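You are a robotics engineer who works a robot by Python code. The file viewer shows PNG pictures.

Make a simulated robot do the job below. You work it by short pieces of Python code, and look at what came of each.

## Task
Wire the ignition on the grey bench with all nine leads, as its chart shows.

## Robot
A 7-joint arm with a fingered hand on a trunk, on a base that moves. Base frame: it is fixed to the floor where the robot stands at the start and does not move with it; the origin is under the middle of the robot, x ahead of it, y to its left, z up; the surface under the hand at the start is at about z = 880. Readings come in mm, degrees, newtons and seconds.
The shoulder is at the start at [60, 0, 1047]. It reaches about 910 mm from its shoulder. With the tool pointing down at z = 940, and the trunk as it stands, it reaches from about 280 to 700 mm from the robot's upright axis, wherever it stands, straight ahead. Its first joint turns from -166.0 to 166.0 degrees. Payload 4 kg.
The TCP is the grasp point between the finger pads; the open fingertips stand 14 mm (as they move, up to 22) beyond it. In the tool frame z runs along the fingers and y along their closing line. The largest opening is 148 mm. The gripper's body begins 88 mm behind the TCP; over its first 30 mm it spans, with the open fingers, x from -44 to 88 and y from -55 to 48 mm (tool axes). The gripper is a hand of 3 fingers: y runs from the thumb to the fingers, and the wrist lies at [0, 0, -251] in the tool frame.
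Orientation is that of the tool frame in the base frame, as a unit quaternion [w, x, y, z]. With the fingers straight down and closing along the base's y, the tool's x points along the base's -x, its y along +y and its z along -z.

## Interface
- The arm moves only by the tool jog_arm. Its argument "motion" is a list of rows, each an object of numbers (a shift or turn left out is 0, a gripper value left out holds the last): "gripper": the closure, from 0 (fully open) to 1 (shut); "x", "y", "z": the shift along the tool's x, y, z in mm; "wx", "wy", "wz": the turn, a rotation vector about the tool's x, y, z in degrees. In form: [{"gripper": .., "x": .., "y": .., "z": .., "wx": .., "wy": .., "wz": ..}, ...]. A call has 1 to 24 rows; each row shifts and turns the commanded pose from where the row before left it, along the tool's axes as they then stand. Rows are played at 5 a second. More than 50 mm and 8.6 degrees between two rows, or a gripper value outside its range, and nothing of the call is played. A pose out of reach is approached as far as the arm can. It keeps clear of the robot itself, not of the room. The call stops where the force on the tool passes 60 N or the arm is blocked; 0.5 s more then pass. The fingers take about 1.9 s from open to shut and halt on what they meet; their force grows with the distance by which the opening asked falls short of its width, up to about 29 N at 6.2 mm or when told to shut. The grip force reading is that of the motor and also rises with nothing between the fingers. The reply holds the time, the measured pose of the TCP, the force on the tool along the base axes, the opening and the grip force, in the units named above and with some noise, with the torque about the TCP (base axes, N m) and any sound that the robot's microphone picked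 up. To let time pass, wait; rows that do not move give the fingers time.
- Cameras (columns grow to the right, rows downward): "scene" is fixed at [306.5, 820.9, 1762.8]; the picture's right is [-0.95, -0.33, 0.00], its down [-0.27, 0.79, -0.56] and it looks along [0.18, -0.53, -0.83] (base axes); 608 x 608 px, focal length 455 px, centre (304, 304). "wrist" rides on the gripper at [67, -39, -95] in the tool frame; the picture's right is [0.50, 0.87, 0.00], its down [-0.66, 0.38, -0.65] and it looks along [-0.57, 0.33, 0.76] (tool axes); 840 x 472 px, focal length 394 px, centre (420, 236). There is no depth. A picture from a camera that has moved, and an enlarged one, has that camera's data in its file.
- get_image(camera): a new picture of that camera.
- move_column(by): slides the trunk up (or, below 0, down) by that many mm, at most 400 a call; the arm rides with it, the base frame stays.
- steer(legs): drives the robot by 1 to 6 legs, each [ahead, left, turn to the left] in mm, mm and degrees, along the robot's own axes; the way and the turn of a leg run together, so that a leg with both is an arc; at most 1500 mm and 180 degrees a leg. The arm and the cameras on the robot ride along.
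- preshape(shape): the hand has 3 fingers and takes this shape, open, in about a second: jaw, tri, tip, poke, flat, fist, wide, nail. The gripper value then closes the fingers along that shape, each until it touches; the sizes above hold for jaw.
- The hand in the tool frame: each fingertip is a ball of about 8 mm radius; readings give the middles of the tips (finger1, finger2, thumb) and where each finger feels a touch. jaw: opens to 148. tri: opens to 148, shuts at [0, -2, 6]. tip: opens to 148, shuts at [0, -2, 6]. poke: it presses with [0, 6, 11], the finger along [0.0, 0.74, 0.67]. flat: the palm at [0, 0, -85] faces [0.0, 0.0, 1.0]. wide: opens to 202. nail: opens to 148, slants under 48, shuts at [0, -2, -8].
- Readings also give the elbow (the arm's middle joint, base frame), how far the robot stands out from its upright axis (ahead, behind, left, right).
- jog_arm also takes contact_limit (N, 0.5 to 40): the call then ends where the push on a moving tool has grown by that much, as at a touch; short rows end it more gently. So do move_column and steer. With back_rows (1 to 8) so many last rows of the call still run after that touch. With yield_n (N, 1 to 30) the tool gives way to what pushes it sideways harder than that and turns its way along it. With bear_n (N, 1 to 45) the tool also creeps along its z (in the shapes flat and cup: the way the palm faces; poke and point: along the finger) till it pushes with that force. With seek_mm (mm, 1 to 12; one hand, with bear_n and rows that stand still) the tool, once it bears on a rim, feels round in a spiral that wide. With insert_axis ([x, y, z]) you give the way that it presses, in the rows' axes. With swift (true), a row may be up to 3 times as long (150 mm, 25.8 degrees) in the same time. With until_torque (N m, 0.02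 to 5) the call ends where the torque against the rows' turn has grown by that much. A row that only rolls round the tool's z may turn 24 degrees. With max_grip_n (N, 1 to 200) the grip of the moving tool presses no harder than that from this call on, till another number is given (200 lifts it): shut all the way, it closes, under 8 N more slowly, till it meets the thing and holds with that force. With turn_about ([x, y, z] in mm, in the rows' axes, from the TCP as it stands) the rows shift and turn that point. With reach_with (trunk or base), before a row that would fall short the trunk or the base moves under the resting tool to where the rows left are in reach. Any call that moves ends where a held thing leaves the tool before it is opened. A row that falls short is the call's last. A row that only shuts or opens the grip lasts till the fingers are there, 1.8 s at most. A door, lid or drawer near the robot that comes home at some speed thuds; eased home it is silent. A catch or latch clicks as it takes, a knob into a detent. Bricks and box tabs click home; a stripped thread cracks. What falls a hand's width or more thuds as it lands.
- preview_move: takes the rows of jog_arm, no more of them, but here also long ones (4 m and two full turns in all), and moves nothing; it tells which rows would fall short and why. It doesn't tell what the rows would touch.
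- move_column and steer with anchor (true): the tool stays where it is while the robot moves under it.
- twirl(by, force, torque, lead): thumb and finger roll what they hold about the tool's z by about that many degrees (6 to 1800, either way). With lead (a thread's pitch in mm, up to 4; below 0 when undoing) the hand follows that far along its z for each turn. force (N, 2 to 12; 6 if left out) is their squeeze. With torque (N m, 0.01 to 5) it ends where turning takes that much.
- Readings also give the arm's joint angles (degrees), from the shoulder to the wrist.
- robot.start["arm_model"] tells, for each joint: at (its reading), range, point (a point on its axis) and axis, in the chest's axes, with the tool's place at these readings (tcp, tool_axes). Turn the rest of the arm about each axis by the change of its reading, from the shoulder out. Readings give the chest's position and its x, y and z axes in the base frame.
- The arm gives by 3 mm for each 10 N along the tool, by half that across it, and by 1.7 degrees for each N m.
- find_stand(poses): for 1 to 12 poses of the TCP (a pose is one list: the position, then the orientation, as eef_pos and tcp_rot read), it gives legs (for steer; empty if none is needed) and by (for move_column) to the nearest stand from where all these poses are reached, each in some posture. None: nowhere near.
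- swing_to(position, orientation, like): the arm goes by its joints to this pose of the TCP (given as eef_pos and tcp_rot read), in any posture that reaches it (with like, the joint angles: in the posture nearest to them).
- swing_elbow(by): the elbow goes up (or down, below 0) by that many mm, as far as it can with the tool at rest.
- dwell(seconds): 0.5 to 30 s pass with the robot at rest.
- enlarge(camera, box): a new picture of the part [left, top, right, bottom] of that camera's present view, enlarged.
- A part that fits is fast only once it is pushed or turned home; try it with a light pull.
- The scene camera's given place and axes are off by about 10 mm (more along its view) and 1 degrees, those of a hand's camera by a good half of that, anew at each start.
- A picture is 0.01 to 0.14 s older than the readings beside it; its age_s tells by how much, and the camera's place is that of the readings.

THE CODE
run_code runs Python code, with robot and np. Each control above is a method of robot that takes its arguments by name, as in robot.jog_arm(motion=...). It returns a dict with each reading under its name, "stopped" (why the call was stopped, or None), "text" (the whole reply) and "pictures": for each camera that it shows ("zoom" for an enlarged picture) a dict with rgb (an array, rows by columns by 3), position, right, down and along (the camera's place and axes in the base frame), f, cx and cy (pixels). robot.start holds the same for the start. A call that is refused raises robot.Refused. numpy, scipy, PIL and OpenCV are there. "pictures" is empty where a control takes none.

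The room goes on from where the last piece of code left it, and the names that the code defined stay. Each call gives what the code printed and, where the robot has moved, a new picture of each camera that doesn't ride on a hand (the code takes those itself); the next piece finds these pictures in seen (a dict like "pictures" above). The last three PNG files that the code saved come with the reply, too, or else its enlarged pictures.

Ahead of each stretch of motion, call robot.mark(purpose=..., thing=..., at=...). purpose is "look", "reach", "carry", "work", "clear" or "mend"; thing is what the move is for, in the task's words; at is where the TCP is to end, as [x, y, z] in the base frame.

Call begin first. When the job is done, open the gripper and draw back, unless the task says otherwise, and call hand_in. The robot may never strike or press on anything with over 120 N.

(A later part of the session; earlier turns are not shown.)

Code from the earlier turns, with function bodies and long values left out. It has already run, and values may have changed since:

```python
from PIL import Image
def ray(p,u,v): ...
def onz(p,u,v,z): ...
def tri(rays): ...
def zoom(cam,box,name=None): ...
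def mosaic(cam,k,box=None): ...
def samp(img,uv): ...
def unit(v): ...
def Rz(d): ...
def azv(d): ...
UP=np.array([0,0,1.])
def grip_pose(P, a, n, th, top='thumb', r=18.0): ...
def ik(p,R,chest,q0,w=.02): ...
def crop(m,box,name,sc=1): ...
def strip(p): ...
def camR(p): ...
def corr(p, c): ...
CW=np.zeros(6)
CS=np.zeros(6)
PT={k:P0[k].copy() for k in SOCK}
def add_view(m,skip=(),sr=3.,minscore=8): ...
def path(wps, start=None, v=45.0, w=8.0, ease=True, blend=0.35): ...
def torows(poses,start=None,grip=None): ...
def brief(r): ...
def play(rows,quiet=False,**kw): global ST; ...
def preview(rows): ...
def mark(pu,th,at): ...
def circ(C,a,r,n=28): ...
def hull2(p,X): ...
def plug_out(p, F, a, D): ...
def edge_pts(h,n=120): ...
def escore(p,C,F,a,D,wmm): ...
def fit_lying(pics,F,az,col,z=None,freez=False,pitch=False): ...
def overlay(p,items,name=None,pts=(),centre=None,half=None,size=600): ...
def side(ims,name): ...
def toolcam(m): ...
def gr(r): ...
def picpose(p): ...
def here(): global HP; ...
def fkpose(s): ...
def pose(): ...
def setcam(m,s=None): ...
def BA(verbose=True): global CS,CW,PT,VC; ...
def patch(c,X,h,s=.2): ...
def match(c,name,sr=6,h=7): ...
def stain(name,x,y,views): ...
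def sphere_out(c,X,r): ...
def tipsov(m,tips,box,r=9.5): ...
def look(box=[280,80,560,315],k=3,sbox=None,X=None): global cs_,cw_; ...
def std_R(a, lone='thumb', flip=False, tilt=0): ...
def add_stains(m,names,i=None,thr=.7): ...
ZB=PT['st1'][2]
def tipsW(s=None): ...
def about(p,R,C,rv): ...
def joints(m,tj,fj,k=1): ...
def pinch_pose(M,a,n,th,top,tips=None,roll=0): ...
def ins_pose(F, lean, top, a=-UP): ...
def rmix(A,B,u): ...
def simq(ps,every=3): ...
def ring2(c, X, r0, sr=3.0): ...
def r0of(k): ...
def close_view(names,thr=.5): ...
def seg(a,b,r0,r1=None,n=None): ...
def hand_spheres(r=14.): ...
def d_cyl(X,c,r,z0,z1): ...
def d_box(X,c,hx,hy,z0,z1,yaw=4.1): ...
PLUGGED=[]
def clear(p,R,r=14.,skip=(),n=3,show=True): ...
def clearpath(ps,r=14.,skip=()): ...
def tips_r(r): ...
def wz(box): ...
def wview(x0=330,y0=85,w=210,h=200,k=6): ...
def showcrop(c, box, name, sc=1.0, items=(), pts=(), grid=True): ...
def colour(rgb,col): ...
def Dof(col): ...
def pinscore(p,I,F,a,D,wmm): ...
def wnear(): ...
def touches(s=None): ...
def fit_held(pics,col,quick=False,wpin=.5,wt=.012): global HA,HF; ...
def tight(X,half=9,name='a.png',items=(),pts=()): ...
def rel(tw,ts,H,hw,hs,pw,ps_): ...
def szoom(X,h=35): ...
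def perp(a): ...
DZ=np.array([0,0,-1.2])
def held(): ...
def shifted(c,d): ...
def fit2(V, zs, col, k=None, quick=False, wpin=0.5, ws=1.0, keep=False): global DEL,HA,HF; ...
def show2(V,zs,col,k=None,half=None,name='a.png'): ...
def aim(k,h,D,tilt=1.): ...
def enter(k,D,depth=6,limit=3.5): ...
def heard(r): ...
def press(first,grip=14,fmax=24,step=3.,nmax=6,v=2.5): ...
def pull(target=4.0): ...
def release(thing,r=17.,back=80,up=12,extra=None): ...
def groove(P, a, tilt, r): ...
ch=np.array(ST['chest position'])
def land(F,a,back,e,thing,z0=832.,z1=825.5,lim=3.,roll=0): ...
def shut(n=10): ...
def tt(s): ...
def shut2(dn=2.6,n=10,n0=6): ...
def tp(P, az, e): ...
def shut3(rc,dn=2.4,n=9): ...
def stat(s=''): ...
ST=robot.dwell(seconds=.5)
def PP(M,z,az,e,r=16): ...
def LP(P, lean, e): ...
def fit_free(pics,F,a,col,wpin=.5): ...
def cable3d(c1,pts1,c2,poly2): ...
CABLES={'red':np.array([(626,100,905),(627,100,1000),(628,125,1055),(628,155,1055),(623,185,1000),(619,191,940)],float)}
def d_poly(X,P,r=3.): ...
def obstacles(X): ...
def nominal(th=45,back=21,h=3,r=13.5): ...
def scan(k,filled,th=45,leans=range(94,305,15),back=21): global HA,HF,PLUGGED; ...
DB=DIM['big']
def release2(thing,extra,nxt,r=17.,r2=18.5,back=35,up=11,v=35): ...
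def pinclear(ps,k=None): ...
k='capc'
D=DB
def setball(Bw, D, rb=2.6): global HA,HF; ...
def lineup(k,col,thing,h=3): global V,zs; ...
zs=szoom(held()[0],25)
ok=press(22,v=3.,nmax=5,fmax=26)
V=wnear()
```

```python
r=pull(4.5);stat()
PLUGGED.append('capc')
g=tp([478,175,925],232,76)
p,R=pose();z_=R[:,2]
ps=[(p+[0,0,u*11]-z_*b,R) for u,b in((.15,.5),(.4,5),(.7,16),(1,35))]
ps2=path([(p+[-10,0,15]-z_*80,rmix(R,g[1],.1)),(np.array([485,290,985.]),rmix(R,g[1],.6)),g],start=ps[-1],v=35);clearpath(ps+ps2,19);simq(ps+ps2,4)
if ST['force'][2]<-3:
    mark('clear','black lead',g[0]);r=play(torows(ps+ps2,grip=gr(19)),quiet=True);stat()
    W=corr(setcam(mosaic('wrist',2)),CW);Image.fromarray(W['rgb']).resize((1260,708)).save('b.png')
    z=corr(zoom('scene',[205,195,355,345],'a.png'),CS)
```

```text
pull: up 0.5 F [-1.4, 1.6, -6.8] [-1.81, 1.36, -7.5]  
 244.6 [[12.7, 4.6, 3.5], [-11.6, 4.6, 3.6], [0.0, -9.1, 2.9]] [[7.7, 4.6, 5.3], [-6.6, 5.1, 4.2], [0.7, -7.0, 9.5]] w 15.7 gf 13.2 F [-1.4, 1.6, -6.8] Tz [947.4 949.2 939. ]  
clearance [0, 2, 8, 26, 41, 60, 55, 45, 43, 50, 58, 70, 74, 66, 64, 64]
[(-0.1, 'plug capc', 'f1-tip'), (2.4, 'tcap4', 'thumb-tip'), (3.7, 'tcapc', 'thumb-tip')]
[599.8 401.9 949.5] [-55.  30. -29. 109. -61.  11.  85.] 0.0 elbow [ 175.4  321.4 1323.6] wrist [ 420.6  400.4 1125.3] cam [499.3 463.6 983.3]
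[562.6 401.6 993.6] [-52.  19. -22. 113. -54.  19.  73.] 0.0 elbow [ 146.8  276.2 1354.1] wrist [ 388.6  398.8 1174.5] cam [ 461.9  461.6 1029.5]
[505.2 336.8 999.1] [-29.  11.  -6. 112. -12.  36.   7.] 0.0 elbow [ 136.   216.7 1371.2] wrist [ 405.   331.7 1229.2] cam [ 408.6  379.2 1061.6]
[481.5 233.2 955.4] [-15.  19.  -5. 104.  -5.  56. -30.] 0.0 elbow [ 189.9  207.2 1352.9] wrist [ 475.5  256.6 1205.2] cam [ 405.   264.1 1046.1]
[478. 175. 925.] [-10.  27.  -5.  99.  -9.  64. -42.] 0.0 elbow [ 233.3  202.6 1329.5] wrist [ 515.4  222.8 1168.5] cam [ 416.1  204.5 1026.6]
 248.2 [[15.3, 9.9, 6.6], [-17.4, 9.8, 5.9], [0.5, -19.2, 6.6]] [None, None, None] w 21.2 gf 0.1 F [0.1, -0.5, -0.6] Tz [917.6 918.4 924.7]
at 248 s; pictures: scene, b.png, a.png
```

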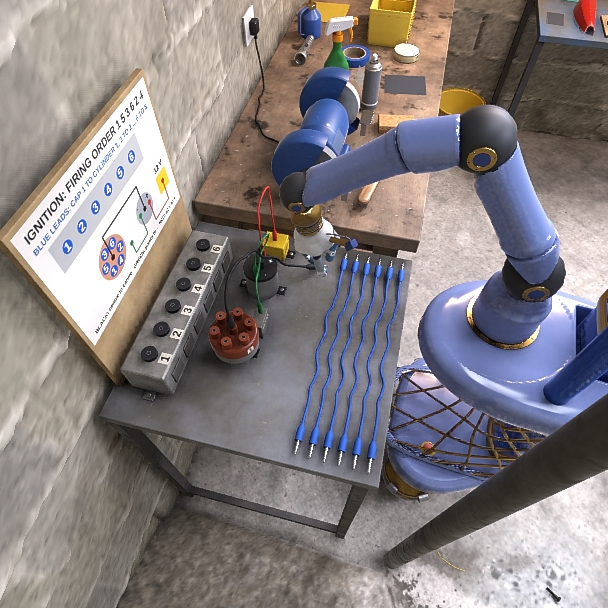

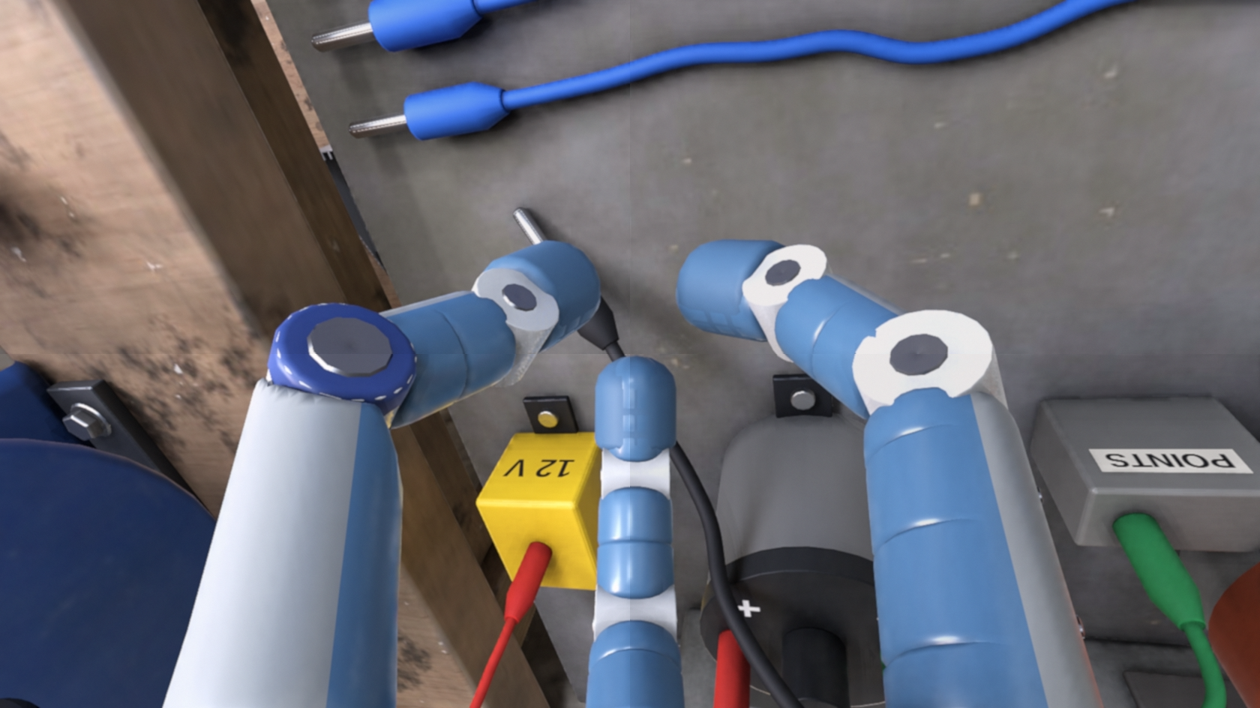

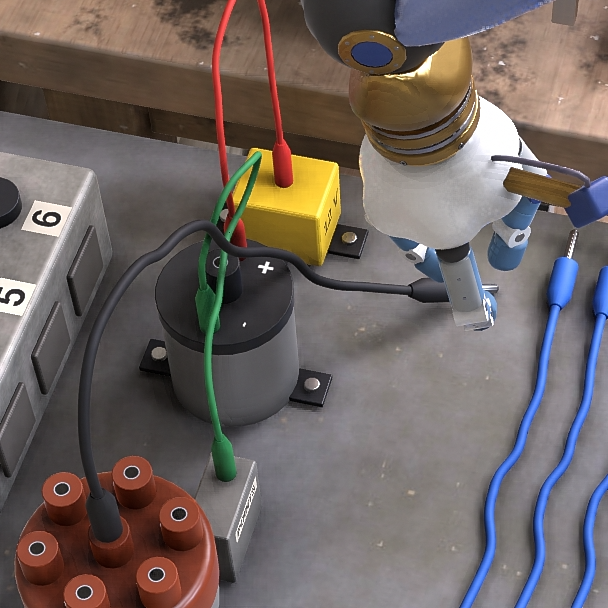

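```python
s=1680/1260
tip,e=tri([ray(W,519*s,211*s),ray(z,497,288)]);print('tip',tip,e)
re_,e=tri([ray(W,610*s,347*s),ray(z,410,290)]);print('rear',re_,e)
a=unit(tip-re_);F=tip-a*30;print(F,np.degrees(np.arctan2(a[1],a[0])),np.degrees(np.arcsin(a[2])),np.linalg.norm(tip-re_))
GF,Ga=F.copy(),a.copy()
CB=cable3d(W,[(675*s,448*s),(708*s,520*s),(720*s,590*s),(750*s,650*s),(790*s,700*s)],z,[(410,290),(360,288),(320,280),(290,258),(245,250),(215,228),(190,228),(160,252)])
for zz in(980,1000,1020,1040,1060):
    X=onz(z,260,153,zz);print('green apex',X,np.linalg.norm(X-[615,247,940])+np.linalg.norm(X-[580,320,905]))
for zz in(980,1000,1020,1040): print('black',onz(z,205,227,zz),onz(z,125,275,zz))
```

```text
tip [481.  105.  823.2] [0.8981405255407333, 0.8981405255405581]
rear [527.8 142.4 848.5] [1.2042125919949944, 1.2042125919949414]
[502.6 122.3 834.9] -141.32761855590942 -22.845544597314277 65.04190614290265
[561.  167.6 868.7] 0.1
[575.6 181.6 889.2] 0.0
[590.9 186.8 906.5] 0.1
[604.1 197.5 918.7] 0.0
[599.4 210.4 935.5] 0.0
green apex [605.9 175.2 980. ] 247.72171985073652
green apex [ 598.1  192.2 1000. ] 243.29659441436831
green apex [ 590.2  209.1 1020. ] 251.9986820059362
green apex [ 582.4  226.  1040. ] 271.74101572317556
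green apex [ 574.6  243.  1060. ] 299.8589330431782
black [615.5 236.  980. ] [644.2 280.9 980. ]
black [ 607.4  251.4 1000. ] [ 635.4  295.1 1000. ]
black [ 599.3  266.7 1020. ] [ 626.6  309.3 1020. ]
black [ 591.2  282.1 1040. ] [ 617.7  323.5 1040. ]
at 248 s; pictures: none, as the robot has not moved
```

```python
def airpose(F,a,rho,th=45,back=21.5,h=0.,r=19.):
    # pinch of a plug that is off the bench; rho: roll of the hand towards the pin's right; h: pinch line above the axis
    up=unit(UP-a*a[2]);s_=np.cross(a,up);n=up*np.cos(np.radians(rho))+s_*np.sin(np.radians(rho))
    return pinch_pose(F-a*back+n*h,a,n,th,'thumb',tips_r(r))
def benchclear(p,R,r=19.):
    C,rad,N=hand_spheres(r);X=p+C@R.T;d=X[:,2]-rad-ZB-1;i=d.argmin();return round(float(d[i]),1),str(N[i])
CABLES['green']=np.array([(615,247,940),(612,235,990),(590,205,1020),(585,290,990),(580,320,905)],float)
for rho in(0,15,25,35,45):
    g=airpose(GF,Ga,rho);print(rho,'wrist',g[0]-251*g[1][:,2],benchclear(*g),ik(*g,ch,np.array(ST['joint angles']))[0].round());clear(*g,19)
```

```text
0 wrist [ 586.8  189.7 1084.8] (16.2, 'f1-tip') [ -7.  45.  -7.  84.  -9.  69. -34.]
[(-3.4, 'cable green', 'wrist'), (10.6, 'cable red', 'wrist'), (19.5, '12Vbox', 'f2-mid')]
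15 wrist [ 558.3  229.3 1078.9] (12.3, 'f1-tip') [-16.  43. -13.  91. -14.  61. -17.]
[(2.8, 'cable green', 'wrist'), (30.4, '12Vbox', 'f2-mid'), (39.3, 'coil', 'f1-palm')]
25 wrist [ 542.4  256.2 1068.6] (9.8, 'f1-tip') [-23.  43. -18.  95. -18.  58.  -5.]
[(13.5, 'cable green', 'wrist'), (38.0, 'coil', 'f1-palm'), (38.2, '12Vbox', 'f2-mid')]
35 wrist [ 529.6  282.3 1053.4] (6.3, 'f1-tip') [-30.  44. -23.  97. -22.  56.   7.]
[(21.1, 'cable green', 'wrist'), (37.4, 'coil', 'f1-palm'), (45.7, '12Vbox', 'f2-mid')]
45 wrist [ 520.3  307.1 1034. ] (2.0, 'f1-tip') [-37.  48. -29.  97. -24.  55.  18.]
[(25.2, 'cable green', 'wrist'), (37.6, 'coil', 'f1-palm'), (52.5, '12Vbox', 'f2-mid')]
at 248 s; pictures: none, as the robot has not moved
```

```python
g=airpose(GF,Ga,25,h=22)
ps=path([g],v=22,w=7);clearpath(ps,19)
mark('reach','black lead',g[0]);r=play(torows(ps),quiet=True);stat()
V=wnear();zs=szoom(GF,28)
F,a=fit_free([V,zs],GF,Ga,'black',wpin=1.5)
side([overlay(q,[(F,a,DB)],centre=F-a*3,half=45) for q in(V,zs)],'a.png')
```

```text
clearance [46, 48, 50, 48, 41, 34, 30]
[(30.5, 'cable green', 'wrist'), (56.1, 'coil', 'f1-palm'), (57.9, '12Vbox', 'f2-mid')]
 250.1 [[15.3, 9.9, 6.6], [-17.4, 9.8, 5.9], [0.5, -19.2, 6.6]] [None, None, None] w 21.2 gf 0.0 F [-0.3, -0.5, 0.6] Tz [855.7 869.1 870.6]  
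black face [500.1 124.5 836.6] az -141.3 pitch -22.8 score 1.49 tip [478.6 107.2 825. ]
at 250 s; pictures: scene, a.png
```

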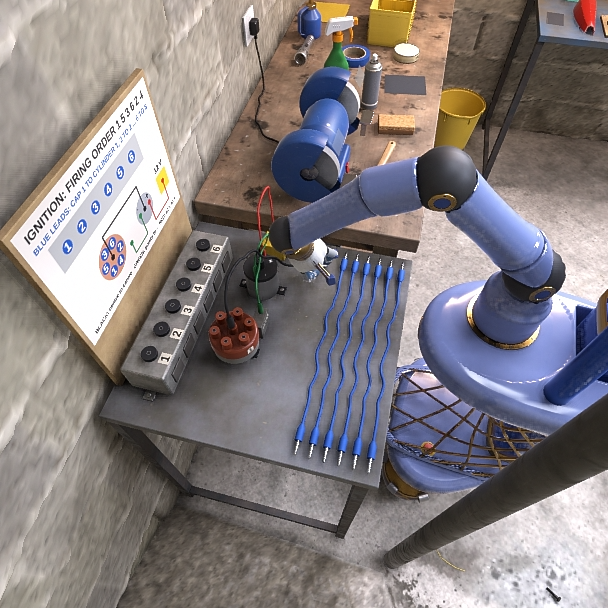

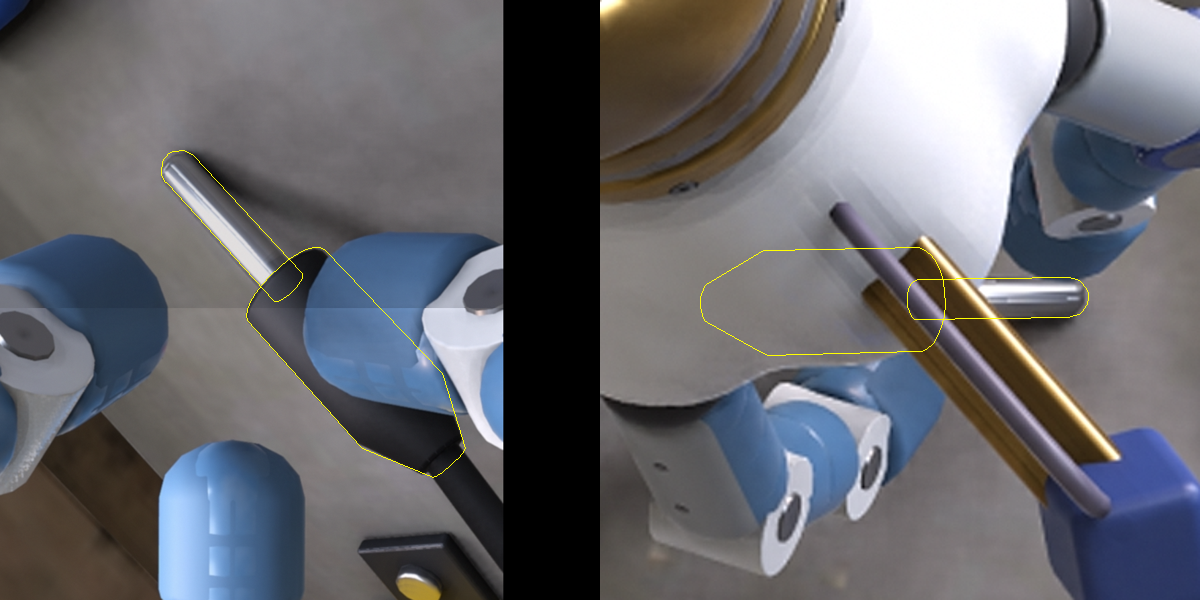

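```python
GF=np.array([501.8,122.5,834.8]);Ga=a.copy()
g=airpose(GF,Ga,25,h=-.7,back=22)
mark('reach','black lead',g[0]);r=play(torows(path([g],v=6,w=4)),quiet=True);stat()
r=play([dict(gripper=gr(13.6)),dict(),dict()],quiet=True,max_grip_n=9);stat('shut')
p,R=pose();DEL=DZ.copy();HF=R.T@(GF-p);HA=R.T@Ga
V=wnear();fit_held([V],'black',quick=True,wpin=1.5,wt=.002);show2(V,None,'black')
```

```text
251.5 [[15.3, 9.9, 6.6], [-17.4, 9.8, 5.9], [0.5, -19.2, 6.6]] [None, None, None] w 21.2 gf 0.0 F [-0.3, 0.9, -1.1] Tz [836.6 850.  851.5]  
shut 252.9 [[14.1, 7.0, 4.9], [-13.2, 6.9, 4.8], [0.4, -12.8, 4.3]] [[7.1, 5.2, 4.8], [-8.2, 5.4, 4.5], [0.1, -8.7, 7.7]] w 16.9 gf 9.2 F [-0.1, -0.9, 0.2] Tz [839.1 849.9 851.3]  
held: change [2.1, -5.8, 2.1, -0.2, 5.1] score [1.55] theta 40.1 grip behind face 23.4 off [0.2, -2.2, -2.2] contacts [6.7, 9.0, 7.1] | tip [477.5 105.7 821.4] tilt xy [-38.2, -33.7]
at 253 s; pictures: scene, a.png
```

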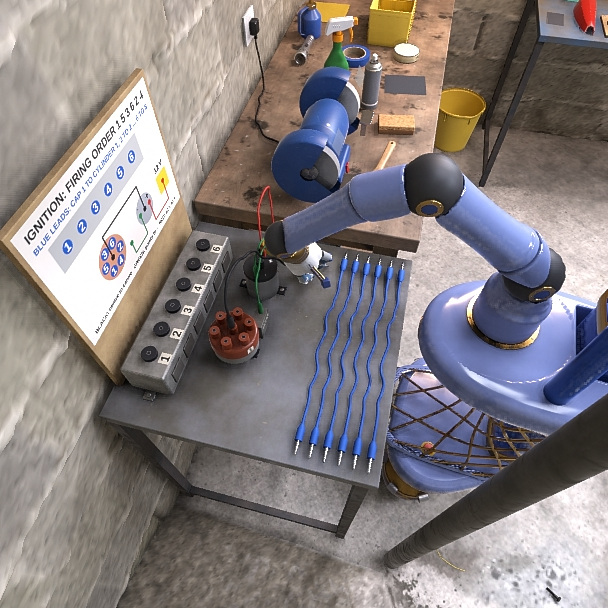

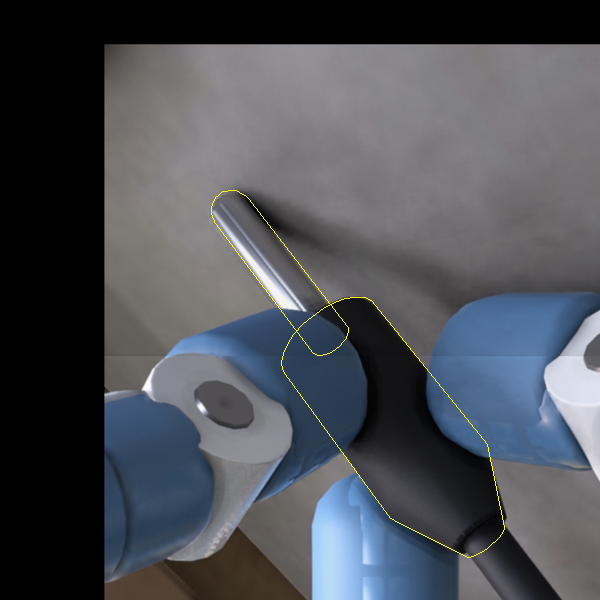

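```python
k='coilc';p,R=pose()
for lean in(135,145,155,165):
    g=ins_pose(PT[k],lean,'thumb');print(lean,end=' ');clear(*g,13.,skip=('coiltower',),n=4)
hov=ins_pose(PT[k]+[0,0,D['Lp']+12],150,'thumb')
so=(hov[0]+[-52,2,6],hov[1])
wps=[(p+[-4,10,50],rmix(R,hov[1],.12)),(np.array([522,195,970.]),rmix(R,hov[1],.7)),so]
ps=path(wps,v=26,w=7.5);clearpath(ps,13.);pinclear(ps);simq(ps,4);rows=torows(ps);print(len(rows))
t=preview(rows)
if 'every row' in t:
    mark('carry','black lead',so[0]);r=play(rows,quiet=True);stat()
    W=corr(setcam(mosaic('wrist',2)),CW);Image.fromarray(W['rgb']).resize((1260,708)).save('b.png')
    z=corr(zoom('scene',[205,195,355,345],'a.png'),CS)
```

```text
135 [(5.8, 'cable green', 'f2-prox'), (6.5, 'plug minus', 'thumb-tip'), (9.8, 'cable red', 'f2-tip'), (10.3, 'plug plus', 'f2-tip')]
145 [(5.4, 'cable green', 'f2-prox'), (6.5, 'cable red', 'f2-tip'), (9.0, 'plug plus', 'f2-tip'), (10.3, 'plug minus', 'thumb-tip')]
155 [(2.5, 'cable green', 'f1-tip'), (2.5, 'cable red', 'f2-tip'), (8.1, 'plug plus', 'f2-tip'), (13.1, 'plug minus', 'f1-tip')]
165 [(-2.0, 'cable red', 'f2-tip'), (-1.2, 'cable green', 'f1-tip'), (7.7, 'plug plus', 'f2-tip'), (11.5, 'plug minus', 'f1-tip')]
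clearance [23, 38, 45, 49, 50, 52, 45, 36, 28, 20, 9, 1, 0]
[(-0.2, 'cable green', 'f1-tip'), (54.8, 'cable red', 'f2-tip'), (63.5, 'plug minus', 'f1-tip')]
pin clearance [94, 101, 102, 94, 86, 79, 74, 71, 63, 50, 41, 40, 35]
[508.5 138.7 863.1] [-21.  40. -15.  96. -20.  58.  -2.] 0.0 elbow [ 279.   251.1 1282.6] wrist [ 535.4  257.8 1082.4] cam [455.7 226.2 930.8]
[511.9 165.3 928. ] [-27.  26. -19. 105. -19.  49.  15.] 0.0 elbow [ 212.7  240.5 1335.4] wrist [ 485.9  258.2 1159.7] cam [457.8 257.7 987.8]
[526.3 197.1 971.6] [-38.  16. -27. 114. -27.  37.  47.] 0.0 elbow [ 157.6  237.2 1361. ] wrist [ 432.1  275.3 1190.7] cam [ 475.5  296.  1023.3]
[560.5 223.5 999.9] [-51.  17. -37. 114. -40.  30.  80.] 0.0 elbow [ 145.8  258.2 1359.8] wrist [ 420.5  304.4 1191.8] cam [ 515.2  327.1 1047.4]
13
preview: every row is in reach
fingertips at the last pose, as now bent (base frame): [[575.0, 229.0, 999.0], [563.0, 206.0, 1000.0], [556.0, 225.0, 987.0]]
 256.0 [[12.9, 7.7, 5.6], [-12.7, 7.2, 3.9], [0.0, -11.4, 4.0]] [[7.1, 5.8, 5.2], [-6.7, 6.0, 4.5], [0.8, -6.4, 8.1]] w 17.0 gf 9.2 F [-0.2, 0.3, -0.6] Tz [ 999.9 1000.9  988.9]
at 256 s; pictures: scene, b.png, a.png
```

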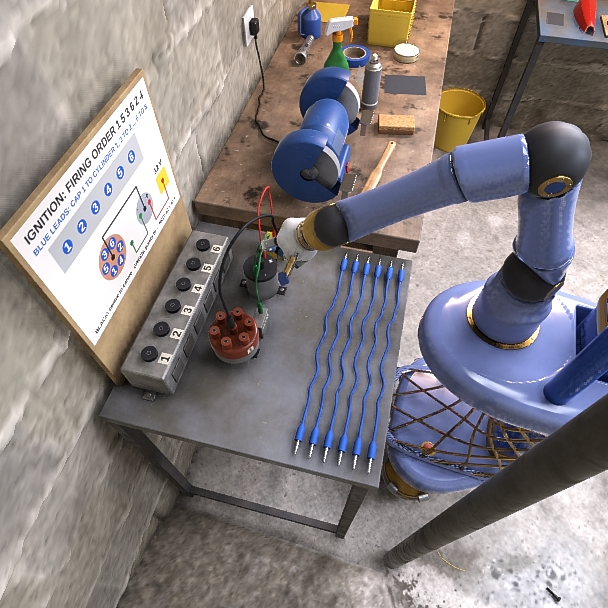

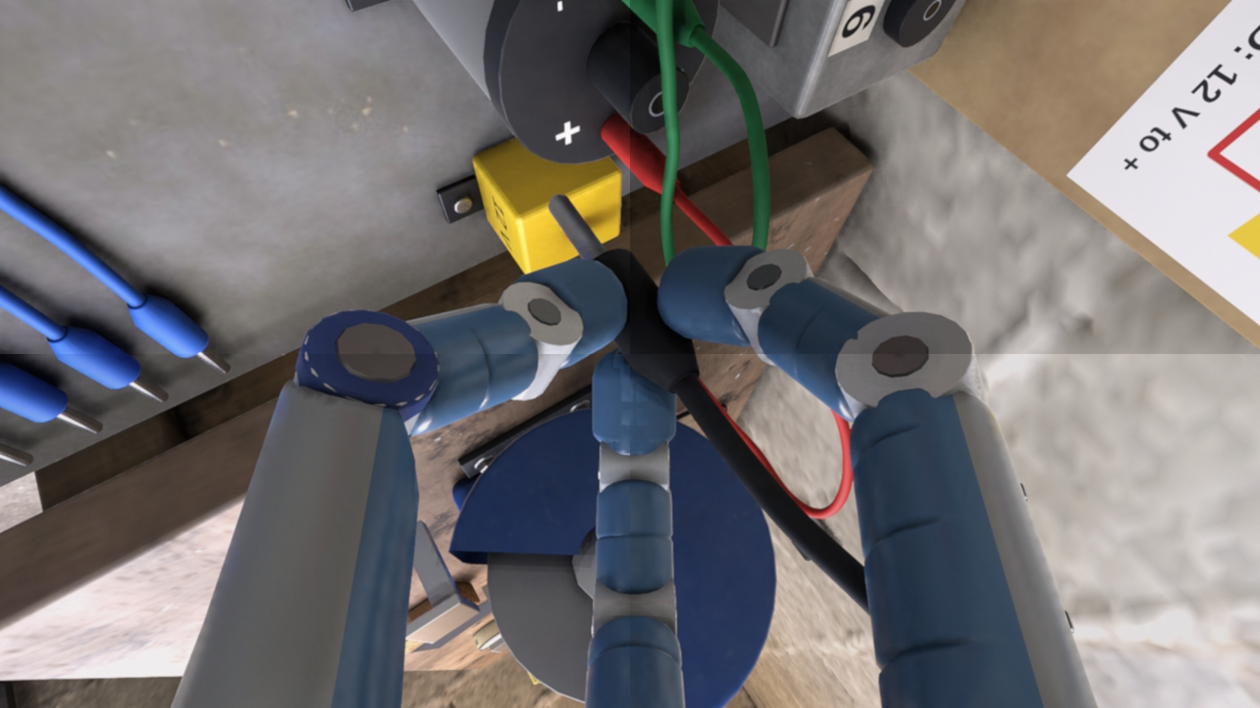

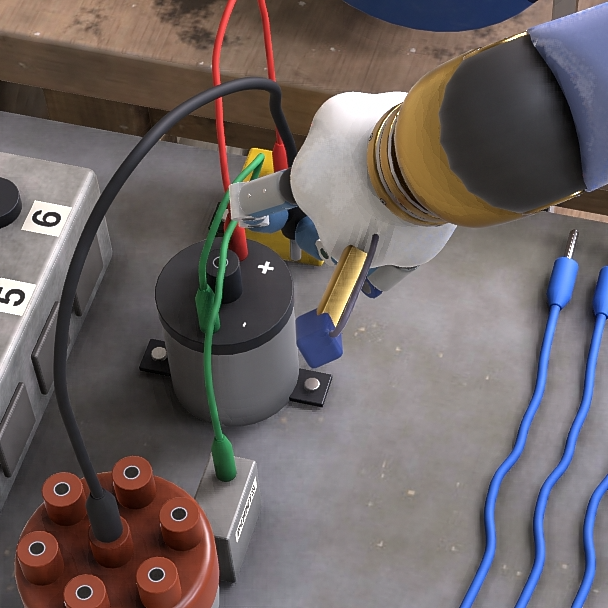

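```python
print('A');A=cable3d(W,[(u*s,v*s) for u,v in[(700,40),(745,100),(758,170),(760,240)]],z,[(205,295),(203,255),(215,215),(235,180),(260,155)])
print('B');B=cable3d(W,[(u*s,v*s) for u,v in[(664,5),(672,100),(669,190),(668,255)]],z,[(222,435),(210,380),(210,330),(220,270),(228,225),(245,185),(262,158)])
V=wnear();zs=szoom(held()[0]-[0,0,10],25);fit2(V,zs,'black',None,quick=True,wpin=1.5);show2(V,zs,'black')
```

```text
A
[613.8 249.6 946.3] 0.0
[614.4 245.3 965.2] 0.0
[613.4 233.2 976.8] 0.2
[609.5 221.  988.1] 0.1
B
[605.5 257.2 940.6] 0.1
[611.4 231.3 943. ] 0.0
[619.6 192.1 940.8] 0.1
[616.4 170.6 950.6] 0.0
fit: change [0.1, 0.5, 0.1, -1.5, 5.2, 0.6] scores [0.9300000071525574, 0.4300000071525574] [2.5] theta 35.1 grip 23.6 off [0.6, -2.2, -1.9] DEL [ 0.2 -0.5 -1.4] | tip [571.8 216.1 945.6] tilt [3.3, -4.0]
at 256 s; pictures: a.png
```

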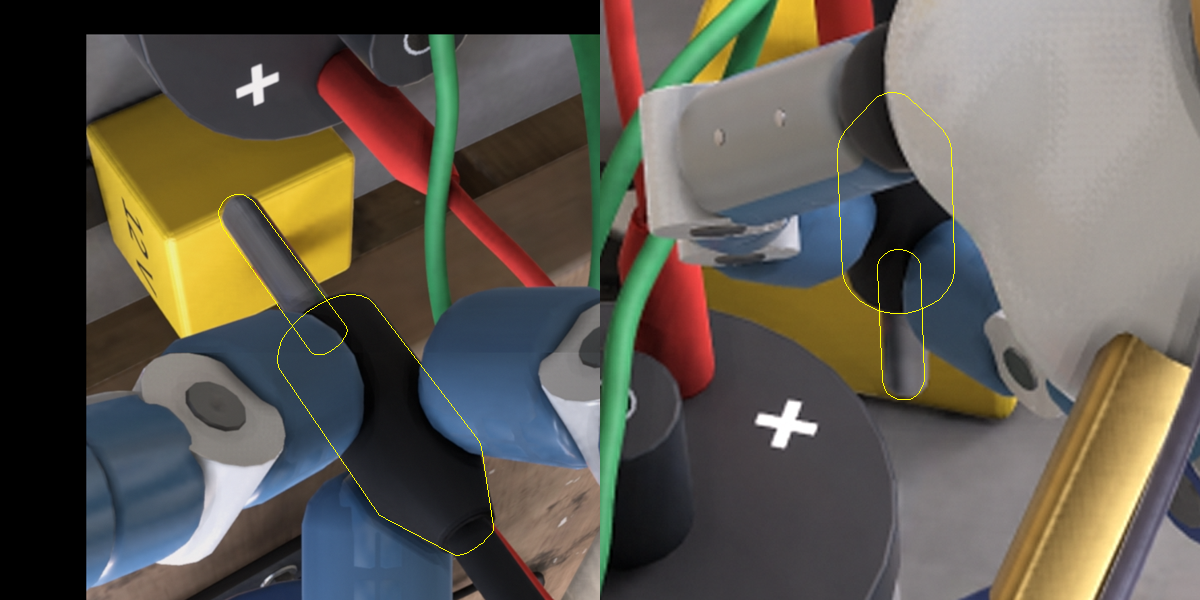

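```python
polyB=np.array([(222,435),(213,400),(209,365),(211,330),(217,290),(222,255),(228,225),(245,188),(262,158)],float)
P2=np.concatenate([np.linspace(polyB[i],polyB[i+1],6)[:-1] for i in range(len(polyB)-1)])
for u,v in[(664,5),(672,100),(669,190),(668,255)]:
    r1=ray(W,u*s,v*s);out=[]
    for q in P2:
        X,e=tri([r1,ray(z,*q)])
        if e[0]<1.0: out.append((X.round().astype(int).tolist(),round(e[0],1)))
    print((u,v),out)
Z=wz([390,0,550,180]);Image.fromarray(Z['rgb']).save('a.png');print(Z['f'],Z['rgb'].shape)
z2=corr(zoom('scene',[240,220,290,270],'b.png'),CS)
```

```text
(664, 5) [([605, 258, 941], 0.4)]
(672, 100) [([613, 229, 941], 0.8)]
(669, 190) [([618, 195, 942], 0.7)]
(668, 255) [([614, 175, 953], 0.7), ([616, 169, 950], 0.9)]
1032.7 (472, 840, 3)
at 256 s; pictures: a.png, b.png
```

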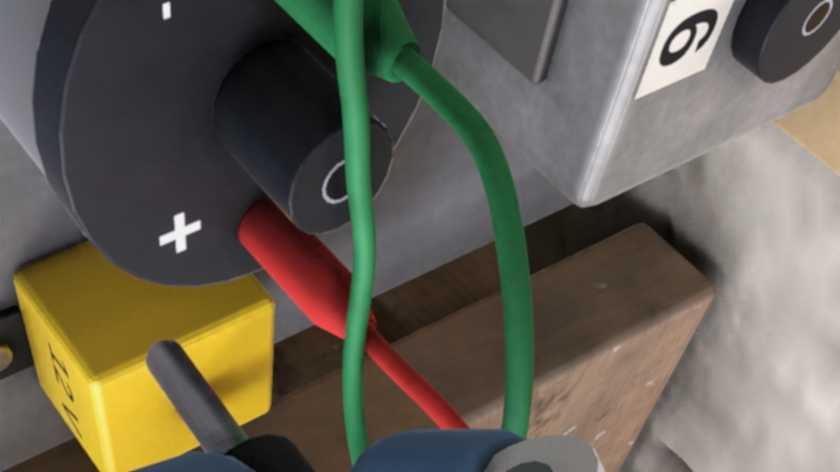

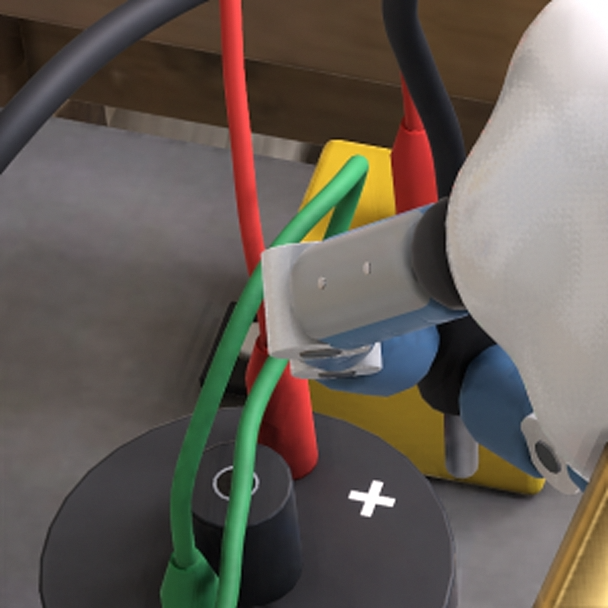

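```python
def tippose(X,lean): return ins_pose(np.array(X,float)+[0,0,DB['Lp']]-DEL,lean,'thumb')
CABLES['green']=np.array([(615,247,940),(614,245,965),(609.5,221,988),(601,190,992),(607,165,972),(616,172,950),(616,195,942),(611,231,943),(605,257,941),(590,300,935),(580,320,905)],float)
wps=[tippose([578,224,1002],168),tippose([640,223,1006],193),tippose([660,221,975],195),tippose([660,219.4,933.5],195)]
ps=path(wps,v=24,w=7);clearpath(ps,13.);pinclear(ps);simq(ps,5)
ps2=path([tippose([617.5,219.4,933.5],195)],start=wps[-1],v=8);clearpath(ps2,13.,skip=('cable green',));clearpath(ps2,13.,skip=('cable green','cable red'))
C,rad,N=hand_spheres(13.);g=ps2[-1];X=g[0]+C@g[1].T
for nm in('thumb-tip','thumb-mid','f2-tip','f2-mid'): print(nm,X[N==nm][[0,-1]].round())
```

```text
clearance [30, 43, 54, 44, 35, 33, 34, 27, 9, -7, -10]
[(-9.6, 'cable green', 'thumb-mid'), (9.2, 'cable red', 'f2-prox'), (35.3, 'plug plus', 'thumb-tip')]
pin clearance [30, 28, 24, 16, 12, 21, 31, 40, 41, 32, 27]
[ 564.8  223.1 1010.8] [-48.  15. -34. 113. -37.  29.  72.] 0.0 elbow [ 143.4  245.1 1363.8] wrist [ 423.6  293.5 1206.1] cam [ 514.5  323.3 1060.4]
[ 623.2  222.3 1059.7] [-13.  15. -11.  99.  11.  31. -10.] 0.0 elbow [ 170.3  192.6 1362.4] wrist [ 480.5  200.7 1265. ] cam [ 530.2  278.  1117.1]
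[654.1 217.9 987.9] [ -3.  25.  -2.  98.  22.  24. -28.] 0.0 elbow [ 223.2  178.9 1337.2] wrist [ 514.7  180.5 1193.2] cam [ 555.6  262.9 1045.3]
clearance [8, 4, 0, -4, -8, -6, -5]
[(-7.5, 'cable red', 'f2-mid'), (32.8, 'plug plus', 'thumb-tip'), (35.5, 'plug minus', 'thumb-tip')]
clearance [35, 34, 33, 32, 33, 34, 34]
[(32.2, 'plug plus', 'thumb-tip'), (35.6, 'plug minus', 'thumb-tip'), (39.0, 'coiltower', 'thumb-tip')]
thumb-tip [[605. 217. 975.]
 [584. 212. 984.]]
thumb-mid [[584. 212. 984.]
 [550. 204. 992.]]
f2-tip [[ 623.  209.  986.]
 [ 625.  194. 1003.]]
f2-mid [[ 625.  194. 1003.]
 [ 619.  174. 1033.]]
at 256 s; pictures: none, as the robot has not moved
```

```python
wps=[tippose([578,224,1002],168),tippose([640,223,1006],193),tippose([664,221,975],195),tippose([664,219.4,932],195)]
ps=path(wps,v=24,w=7)+path([tippose([645,219.4,927],195),tippose([635,219.4,934],195),tippose([617.5,219.4,934.5],195)],start=wps[-1],v=8)
mark('carry','black lead',ps[-1][0]);r=play(torows(ps),quiet=True);stat()
V=wnear();zs=szoom(PT[k]+[0,0,15],25)
side([Image.fromarray(V['rgb']).resize((540,607)),Image.fromarray(zs['rgb'])],'a.png')
```

```text
260.1 [[13.0, 6.5, 4.8], [-12.8, 5.9, 4.6], [0.4, -11.1, 3.4]] [[7.7, 6.6, 4.4], [-8.0, 5.0, 3.1], [0.7, -6.2, 6.5]] w 15.5 gf 9.1 F [-0.3, -0.6, 0.1] Tz [989.5 988.6 980.1]
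at 260 s; pictures: scene, a.png
```

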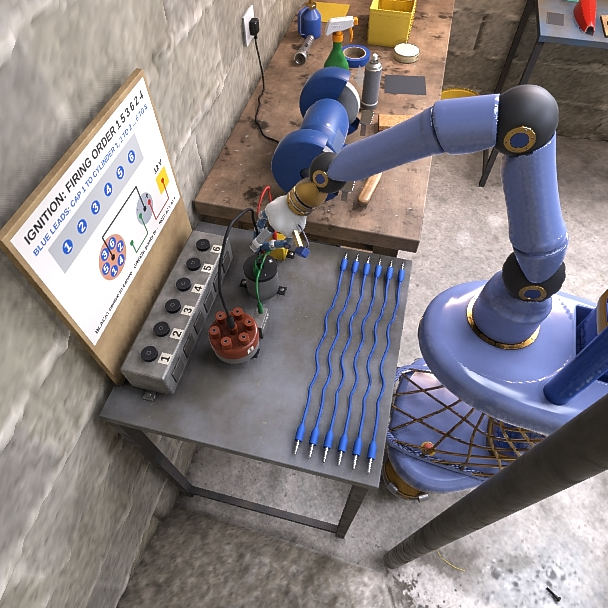

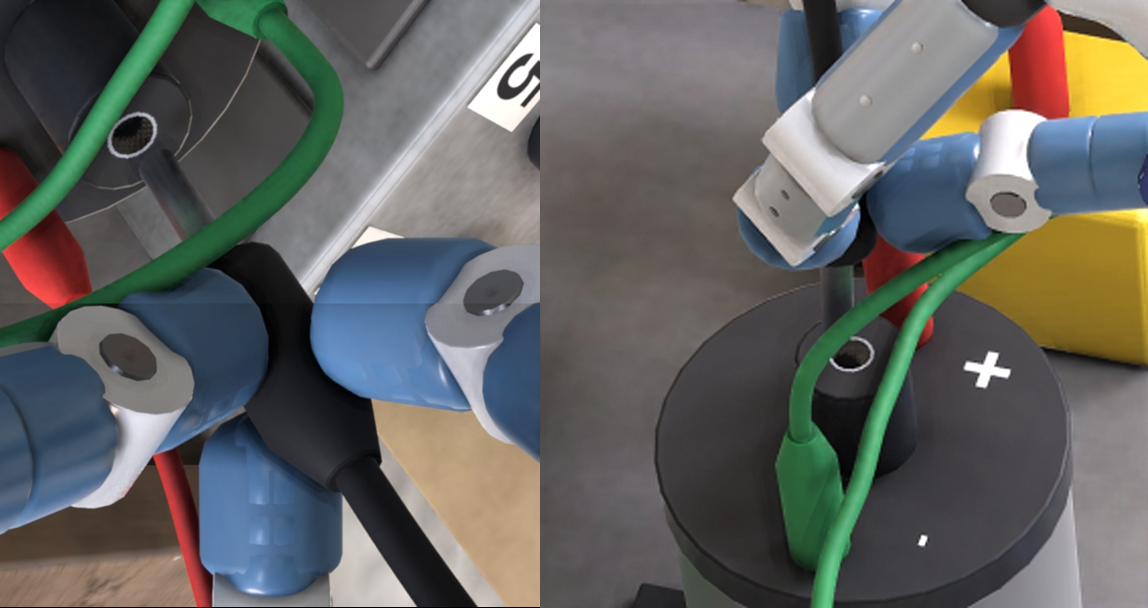

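```python
sx=V['rgb'].shape[1]/540
B=cable3d(V,[(u*sx,v*sx) for u,v in[(172,10),(135,70),(105,115),(70,170),(25,225)]],zs,[(u-540,v) for u,v in[(828,590),(845,520),(870,450),(895,380),(915,320),(950,280),(1010,240)]])
fit2(V,zs,'black',k,quick=True,wpin=1.5);show2(V,zs,'black',k)
```

```text
[602.2 241.5 939.9] 0.1
[603.3 231.8 939.3] 0.0
[604.5 223.6 938.2] 0.0
[605.5 213.3 937.8] 0.0
[600.3 204.9 942.6] 0.1
coilc ring 0.93 [1. 0. 0.]
fit: change [-0.3, -0.1, 0.8, 1.1, 2.6, 0.6] scores [0.5299999713897705, 0.49000000953674316] [2.05] theta 32.4 grip 23.5 off [0.4, -1.6, -1.1] DEL [-0.2 -0.3 -2.1] | tip [ 1.2 -0.3  4. ] tilt [2.7, 1.5]
at 260 s; pictures: a.png
```

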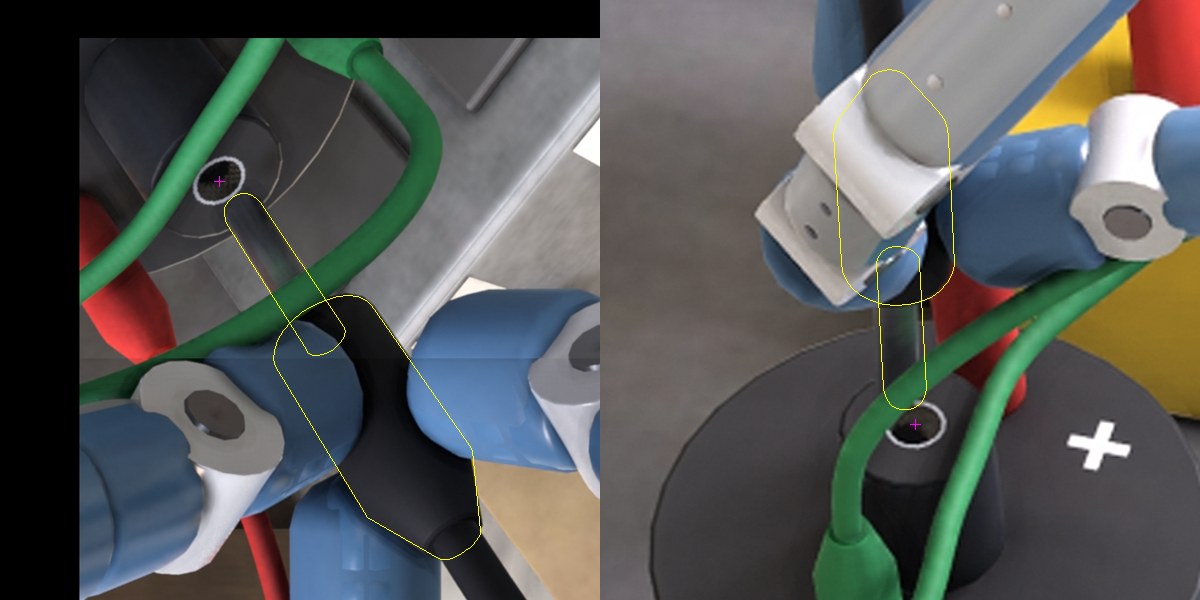

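```python
g=aim(k,2.5,D);mark('work','black lead',aim(k,-30,D)[0]);r=play(torows(path([g],v=5,w=3.5)),quiet=True)
t=enter(k,D,depth=15,limit=4)
V=wnear();zs=szoom(PT[k]+[0,0,10],25);show2(V,zs,'black',k)
```

```text
t 263.7 pos [611.9, 218.0, 973.0] q [0.171, 0.606, 0.745, 0.22] F [-0.5, -0.4, 1.9] M [0.02, -0.02, 0.01] w 15.6 gf 8.6 stop stopped in row 10: the force on the tool changed by as much as was asked; the commanded pose now lies on the row's line, as far along as the tool got
  tips [[13.0, 6.5, 4.8], [-12.8, 5.9, 4.6], [0.4, -11.1, 3.4]] J [-5.0, 20.5, -3.3, 106.1, 18.6, 22.5, -25.0]
  > touch: [[8.2, 7.3, 5.1], [-8.7, 4.3, 5.3], [1.4, -6.0, 6.9]]
  > joints allow a turn about the tool's z of: [230.0, -210.0]
  > stopped in row 10: the force on the tool changed by as much as was asked; the commanded pose now lies on the row's line, as far along as the tool got
tip from hole [  0.9   0.1 -11.2]
at 264 s; pictures: scene, a.png
```

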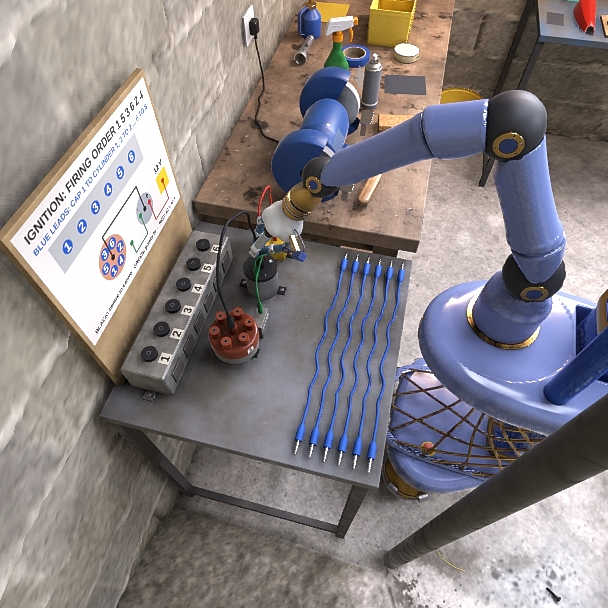

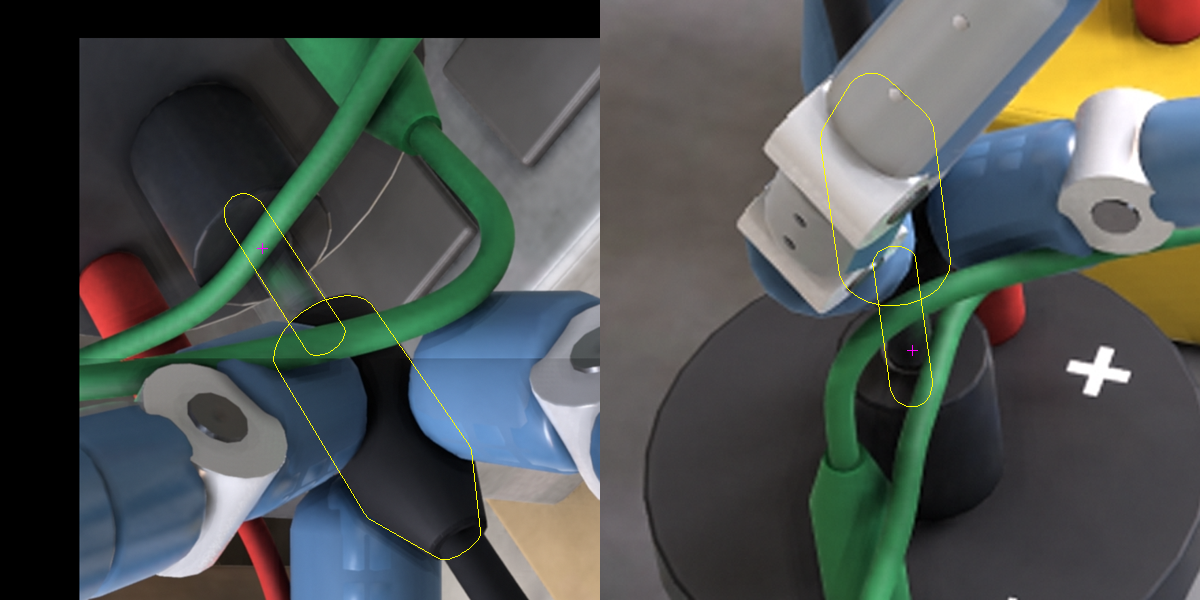

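```python
side([Image.fromarray(V['rgb']).resize((540,607)),Image.fromarray(zs['rgb'])],'a.png')
def trace(c,col,seed,n=14,step=None,dirn=(0,1)):
    # follow a cable's centre line in a picture from a seed point
    C=colour(c['rgb'],col);P=[np.array(seed,float)];d=unit(np.array(dirn,float));step=step or 25
    for i in range(n):
        q=P[-1]+(d*step if i else 0);nr=np.array([-d[1],d[0]]);t=np.arange(-step*1.1,step*1.1,1.);w=samp(C,q+t[:,None]*nr)>.5
        if not w.any(): break
        lab,m=__import__('scipy.ndimage',fromlist=['label']).label(w);j=min(range(1,m+1),key=lambda j:abs(t[lab==j].mean()));q=q+nr*t[lab==j].mean()
        if i: d=unit(q-P[-1]);P.append(q)
        else: P[0]=q
    return np.array(P)
```

```text
at 264 s; pictures: a.png
```

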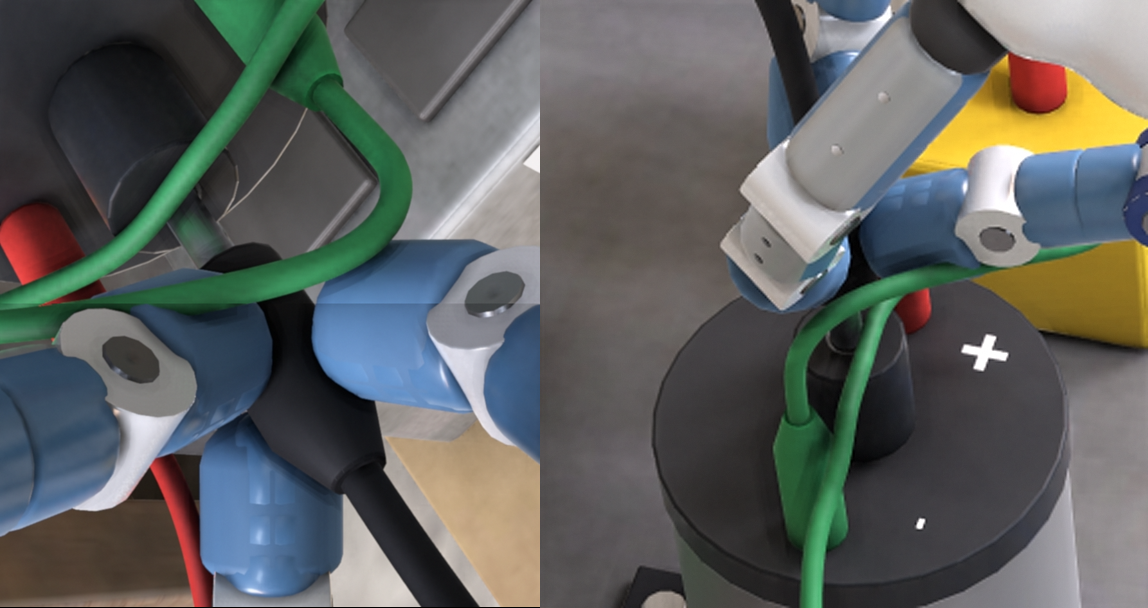

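```python
B=cable3d(V,[(u*sx,v*sx) for u,v in[(297,12),(258,75),(215,135),(178,185),(140,232),(95,267),(40,292)]],zs,[(u-540,v) for u,v in[(813,600),(818,540),(835,470),(850,400),(866,345),(882,305),(905,285),(950,272)]])
print('A');A=cable3d(V,[(u*sx,v*sx) for u,v in[(395,190),(360,248),(300,272),(200,292),(100,310)]],zs,[(u-540,v) for u,v in[(798,415),(797,360),(815,322),(860,295),(920,277),(990,265),(1090,250)]])
print(PT[k],held(),tipsW())
```

```text
[605.  253.9 940.3] 0.1
[607.1 244.6 939.6] 0.0
[609.3 234.2 938.1] 0.1
[610.8 224.8 937.1] 0.0
[611.7 215.1 936.3] 0.1
[604.8 209.7 940.4] 0.0
[602.7 201.5 936.1] 1.3
A
[611.  248.1 965.4] 0.1
[603.7 242.5 972.3] 0.0
[597.4 237.4 973. ] 0.0
[589.8 229.4 970.4] 0.0
[579.9 223.5 970.1] 0.0
[617.5 219.4 929.5] (array([618.4, 219.5, 948.3]), array([ 0., -0., -1.])) [[618.2 232.6 974. ]
 [623.  207.2 973.6]
 [605.5 217.1 965.7]]
at 264 s; pictures: none, as the robot has not moved
```

```python
p,R=pose();r=play(torows([(p-[0,0,z_],R) for z_ in(2.5,5,7.5,10,12,13.5)]),quiet=True,contact_limit=8);stat();print(held()[0]-PT[k])
V=wnear();zs=szoom(PT[k]+[0,0,10],25)
side([Image.fromarray(V['rgb']).resize((540,607)),Image.fromarray(zs['rgb'])],'a.png')
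```

```text
265.5 [[13.0, 6.5, 4.8], [-12.8, 5.9, 4.6], [-0.1, -10.1, 2.7]] [[6.9, 6.6, 4.8], [-8.2, 4.8, 4.5], [0.8, -6.1, 7.2]] w 15.5 gf 9.5 F [-2.5, -0.5, 2.7] Tz [966.1 965.7 958.8] stopped in row 6: the force on the tool changed by as much as was asked; the commanded pose now lies on the row's line, as far along as the tool got 
[ 0.6  0.4 10.8]
at 265 s; pictures: scene, a.png
```

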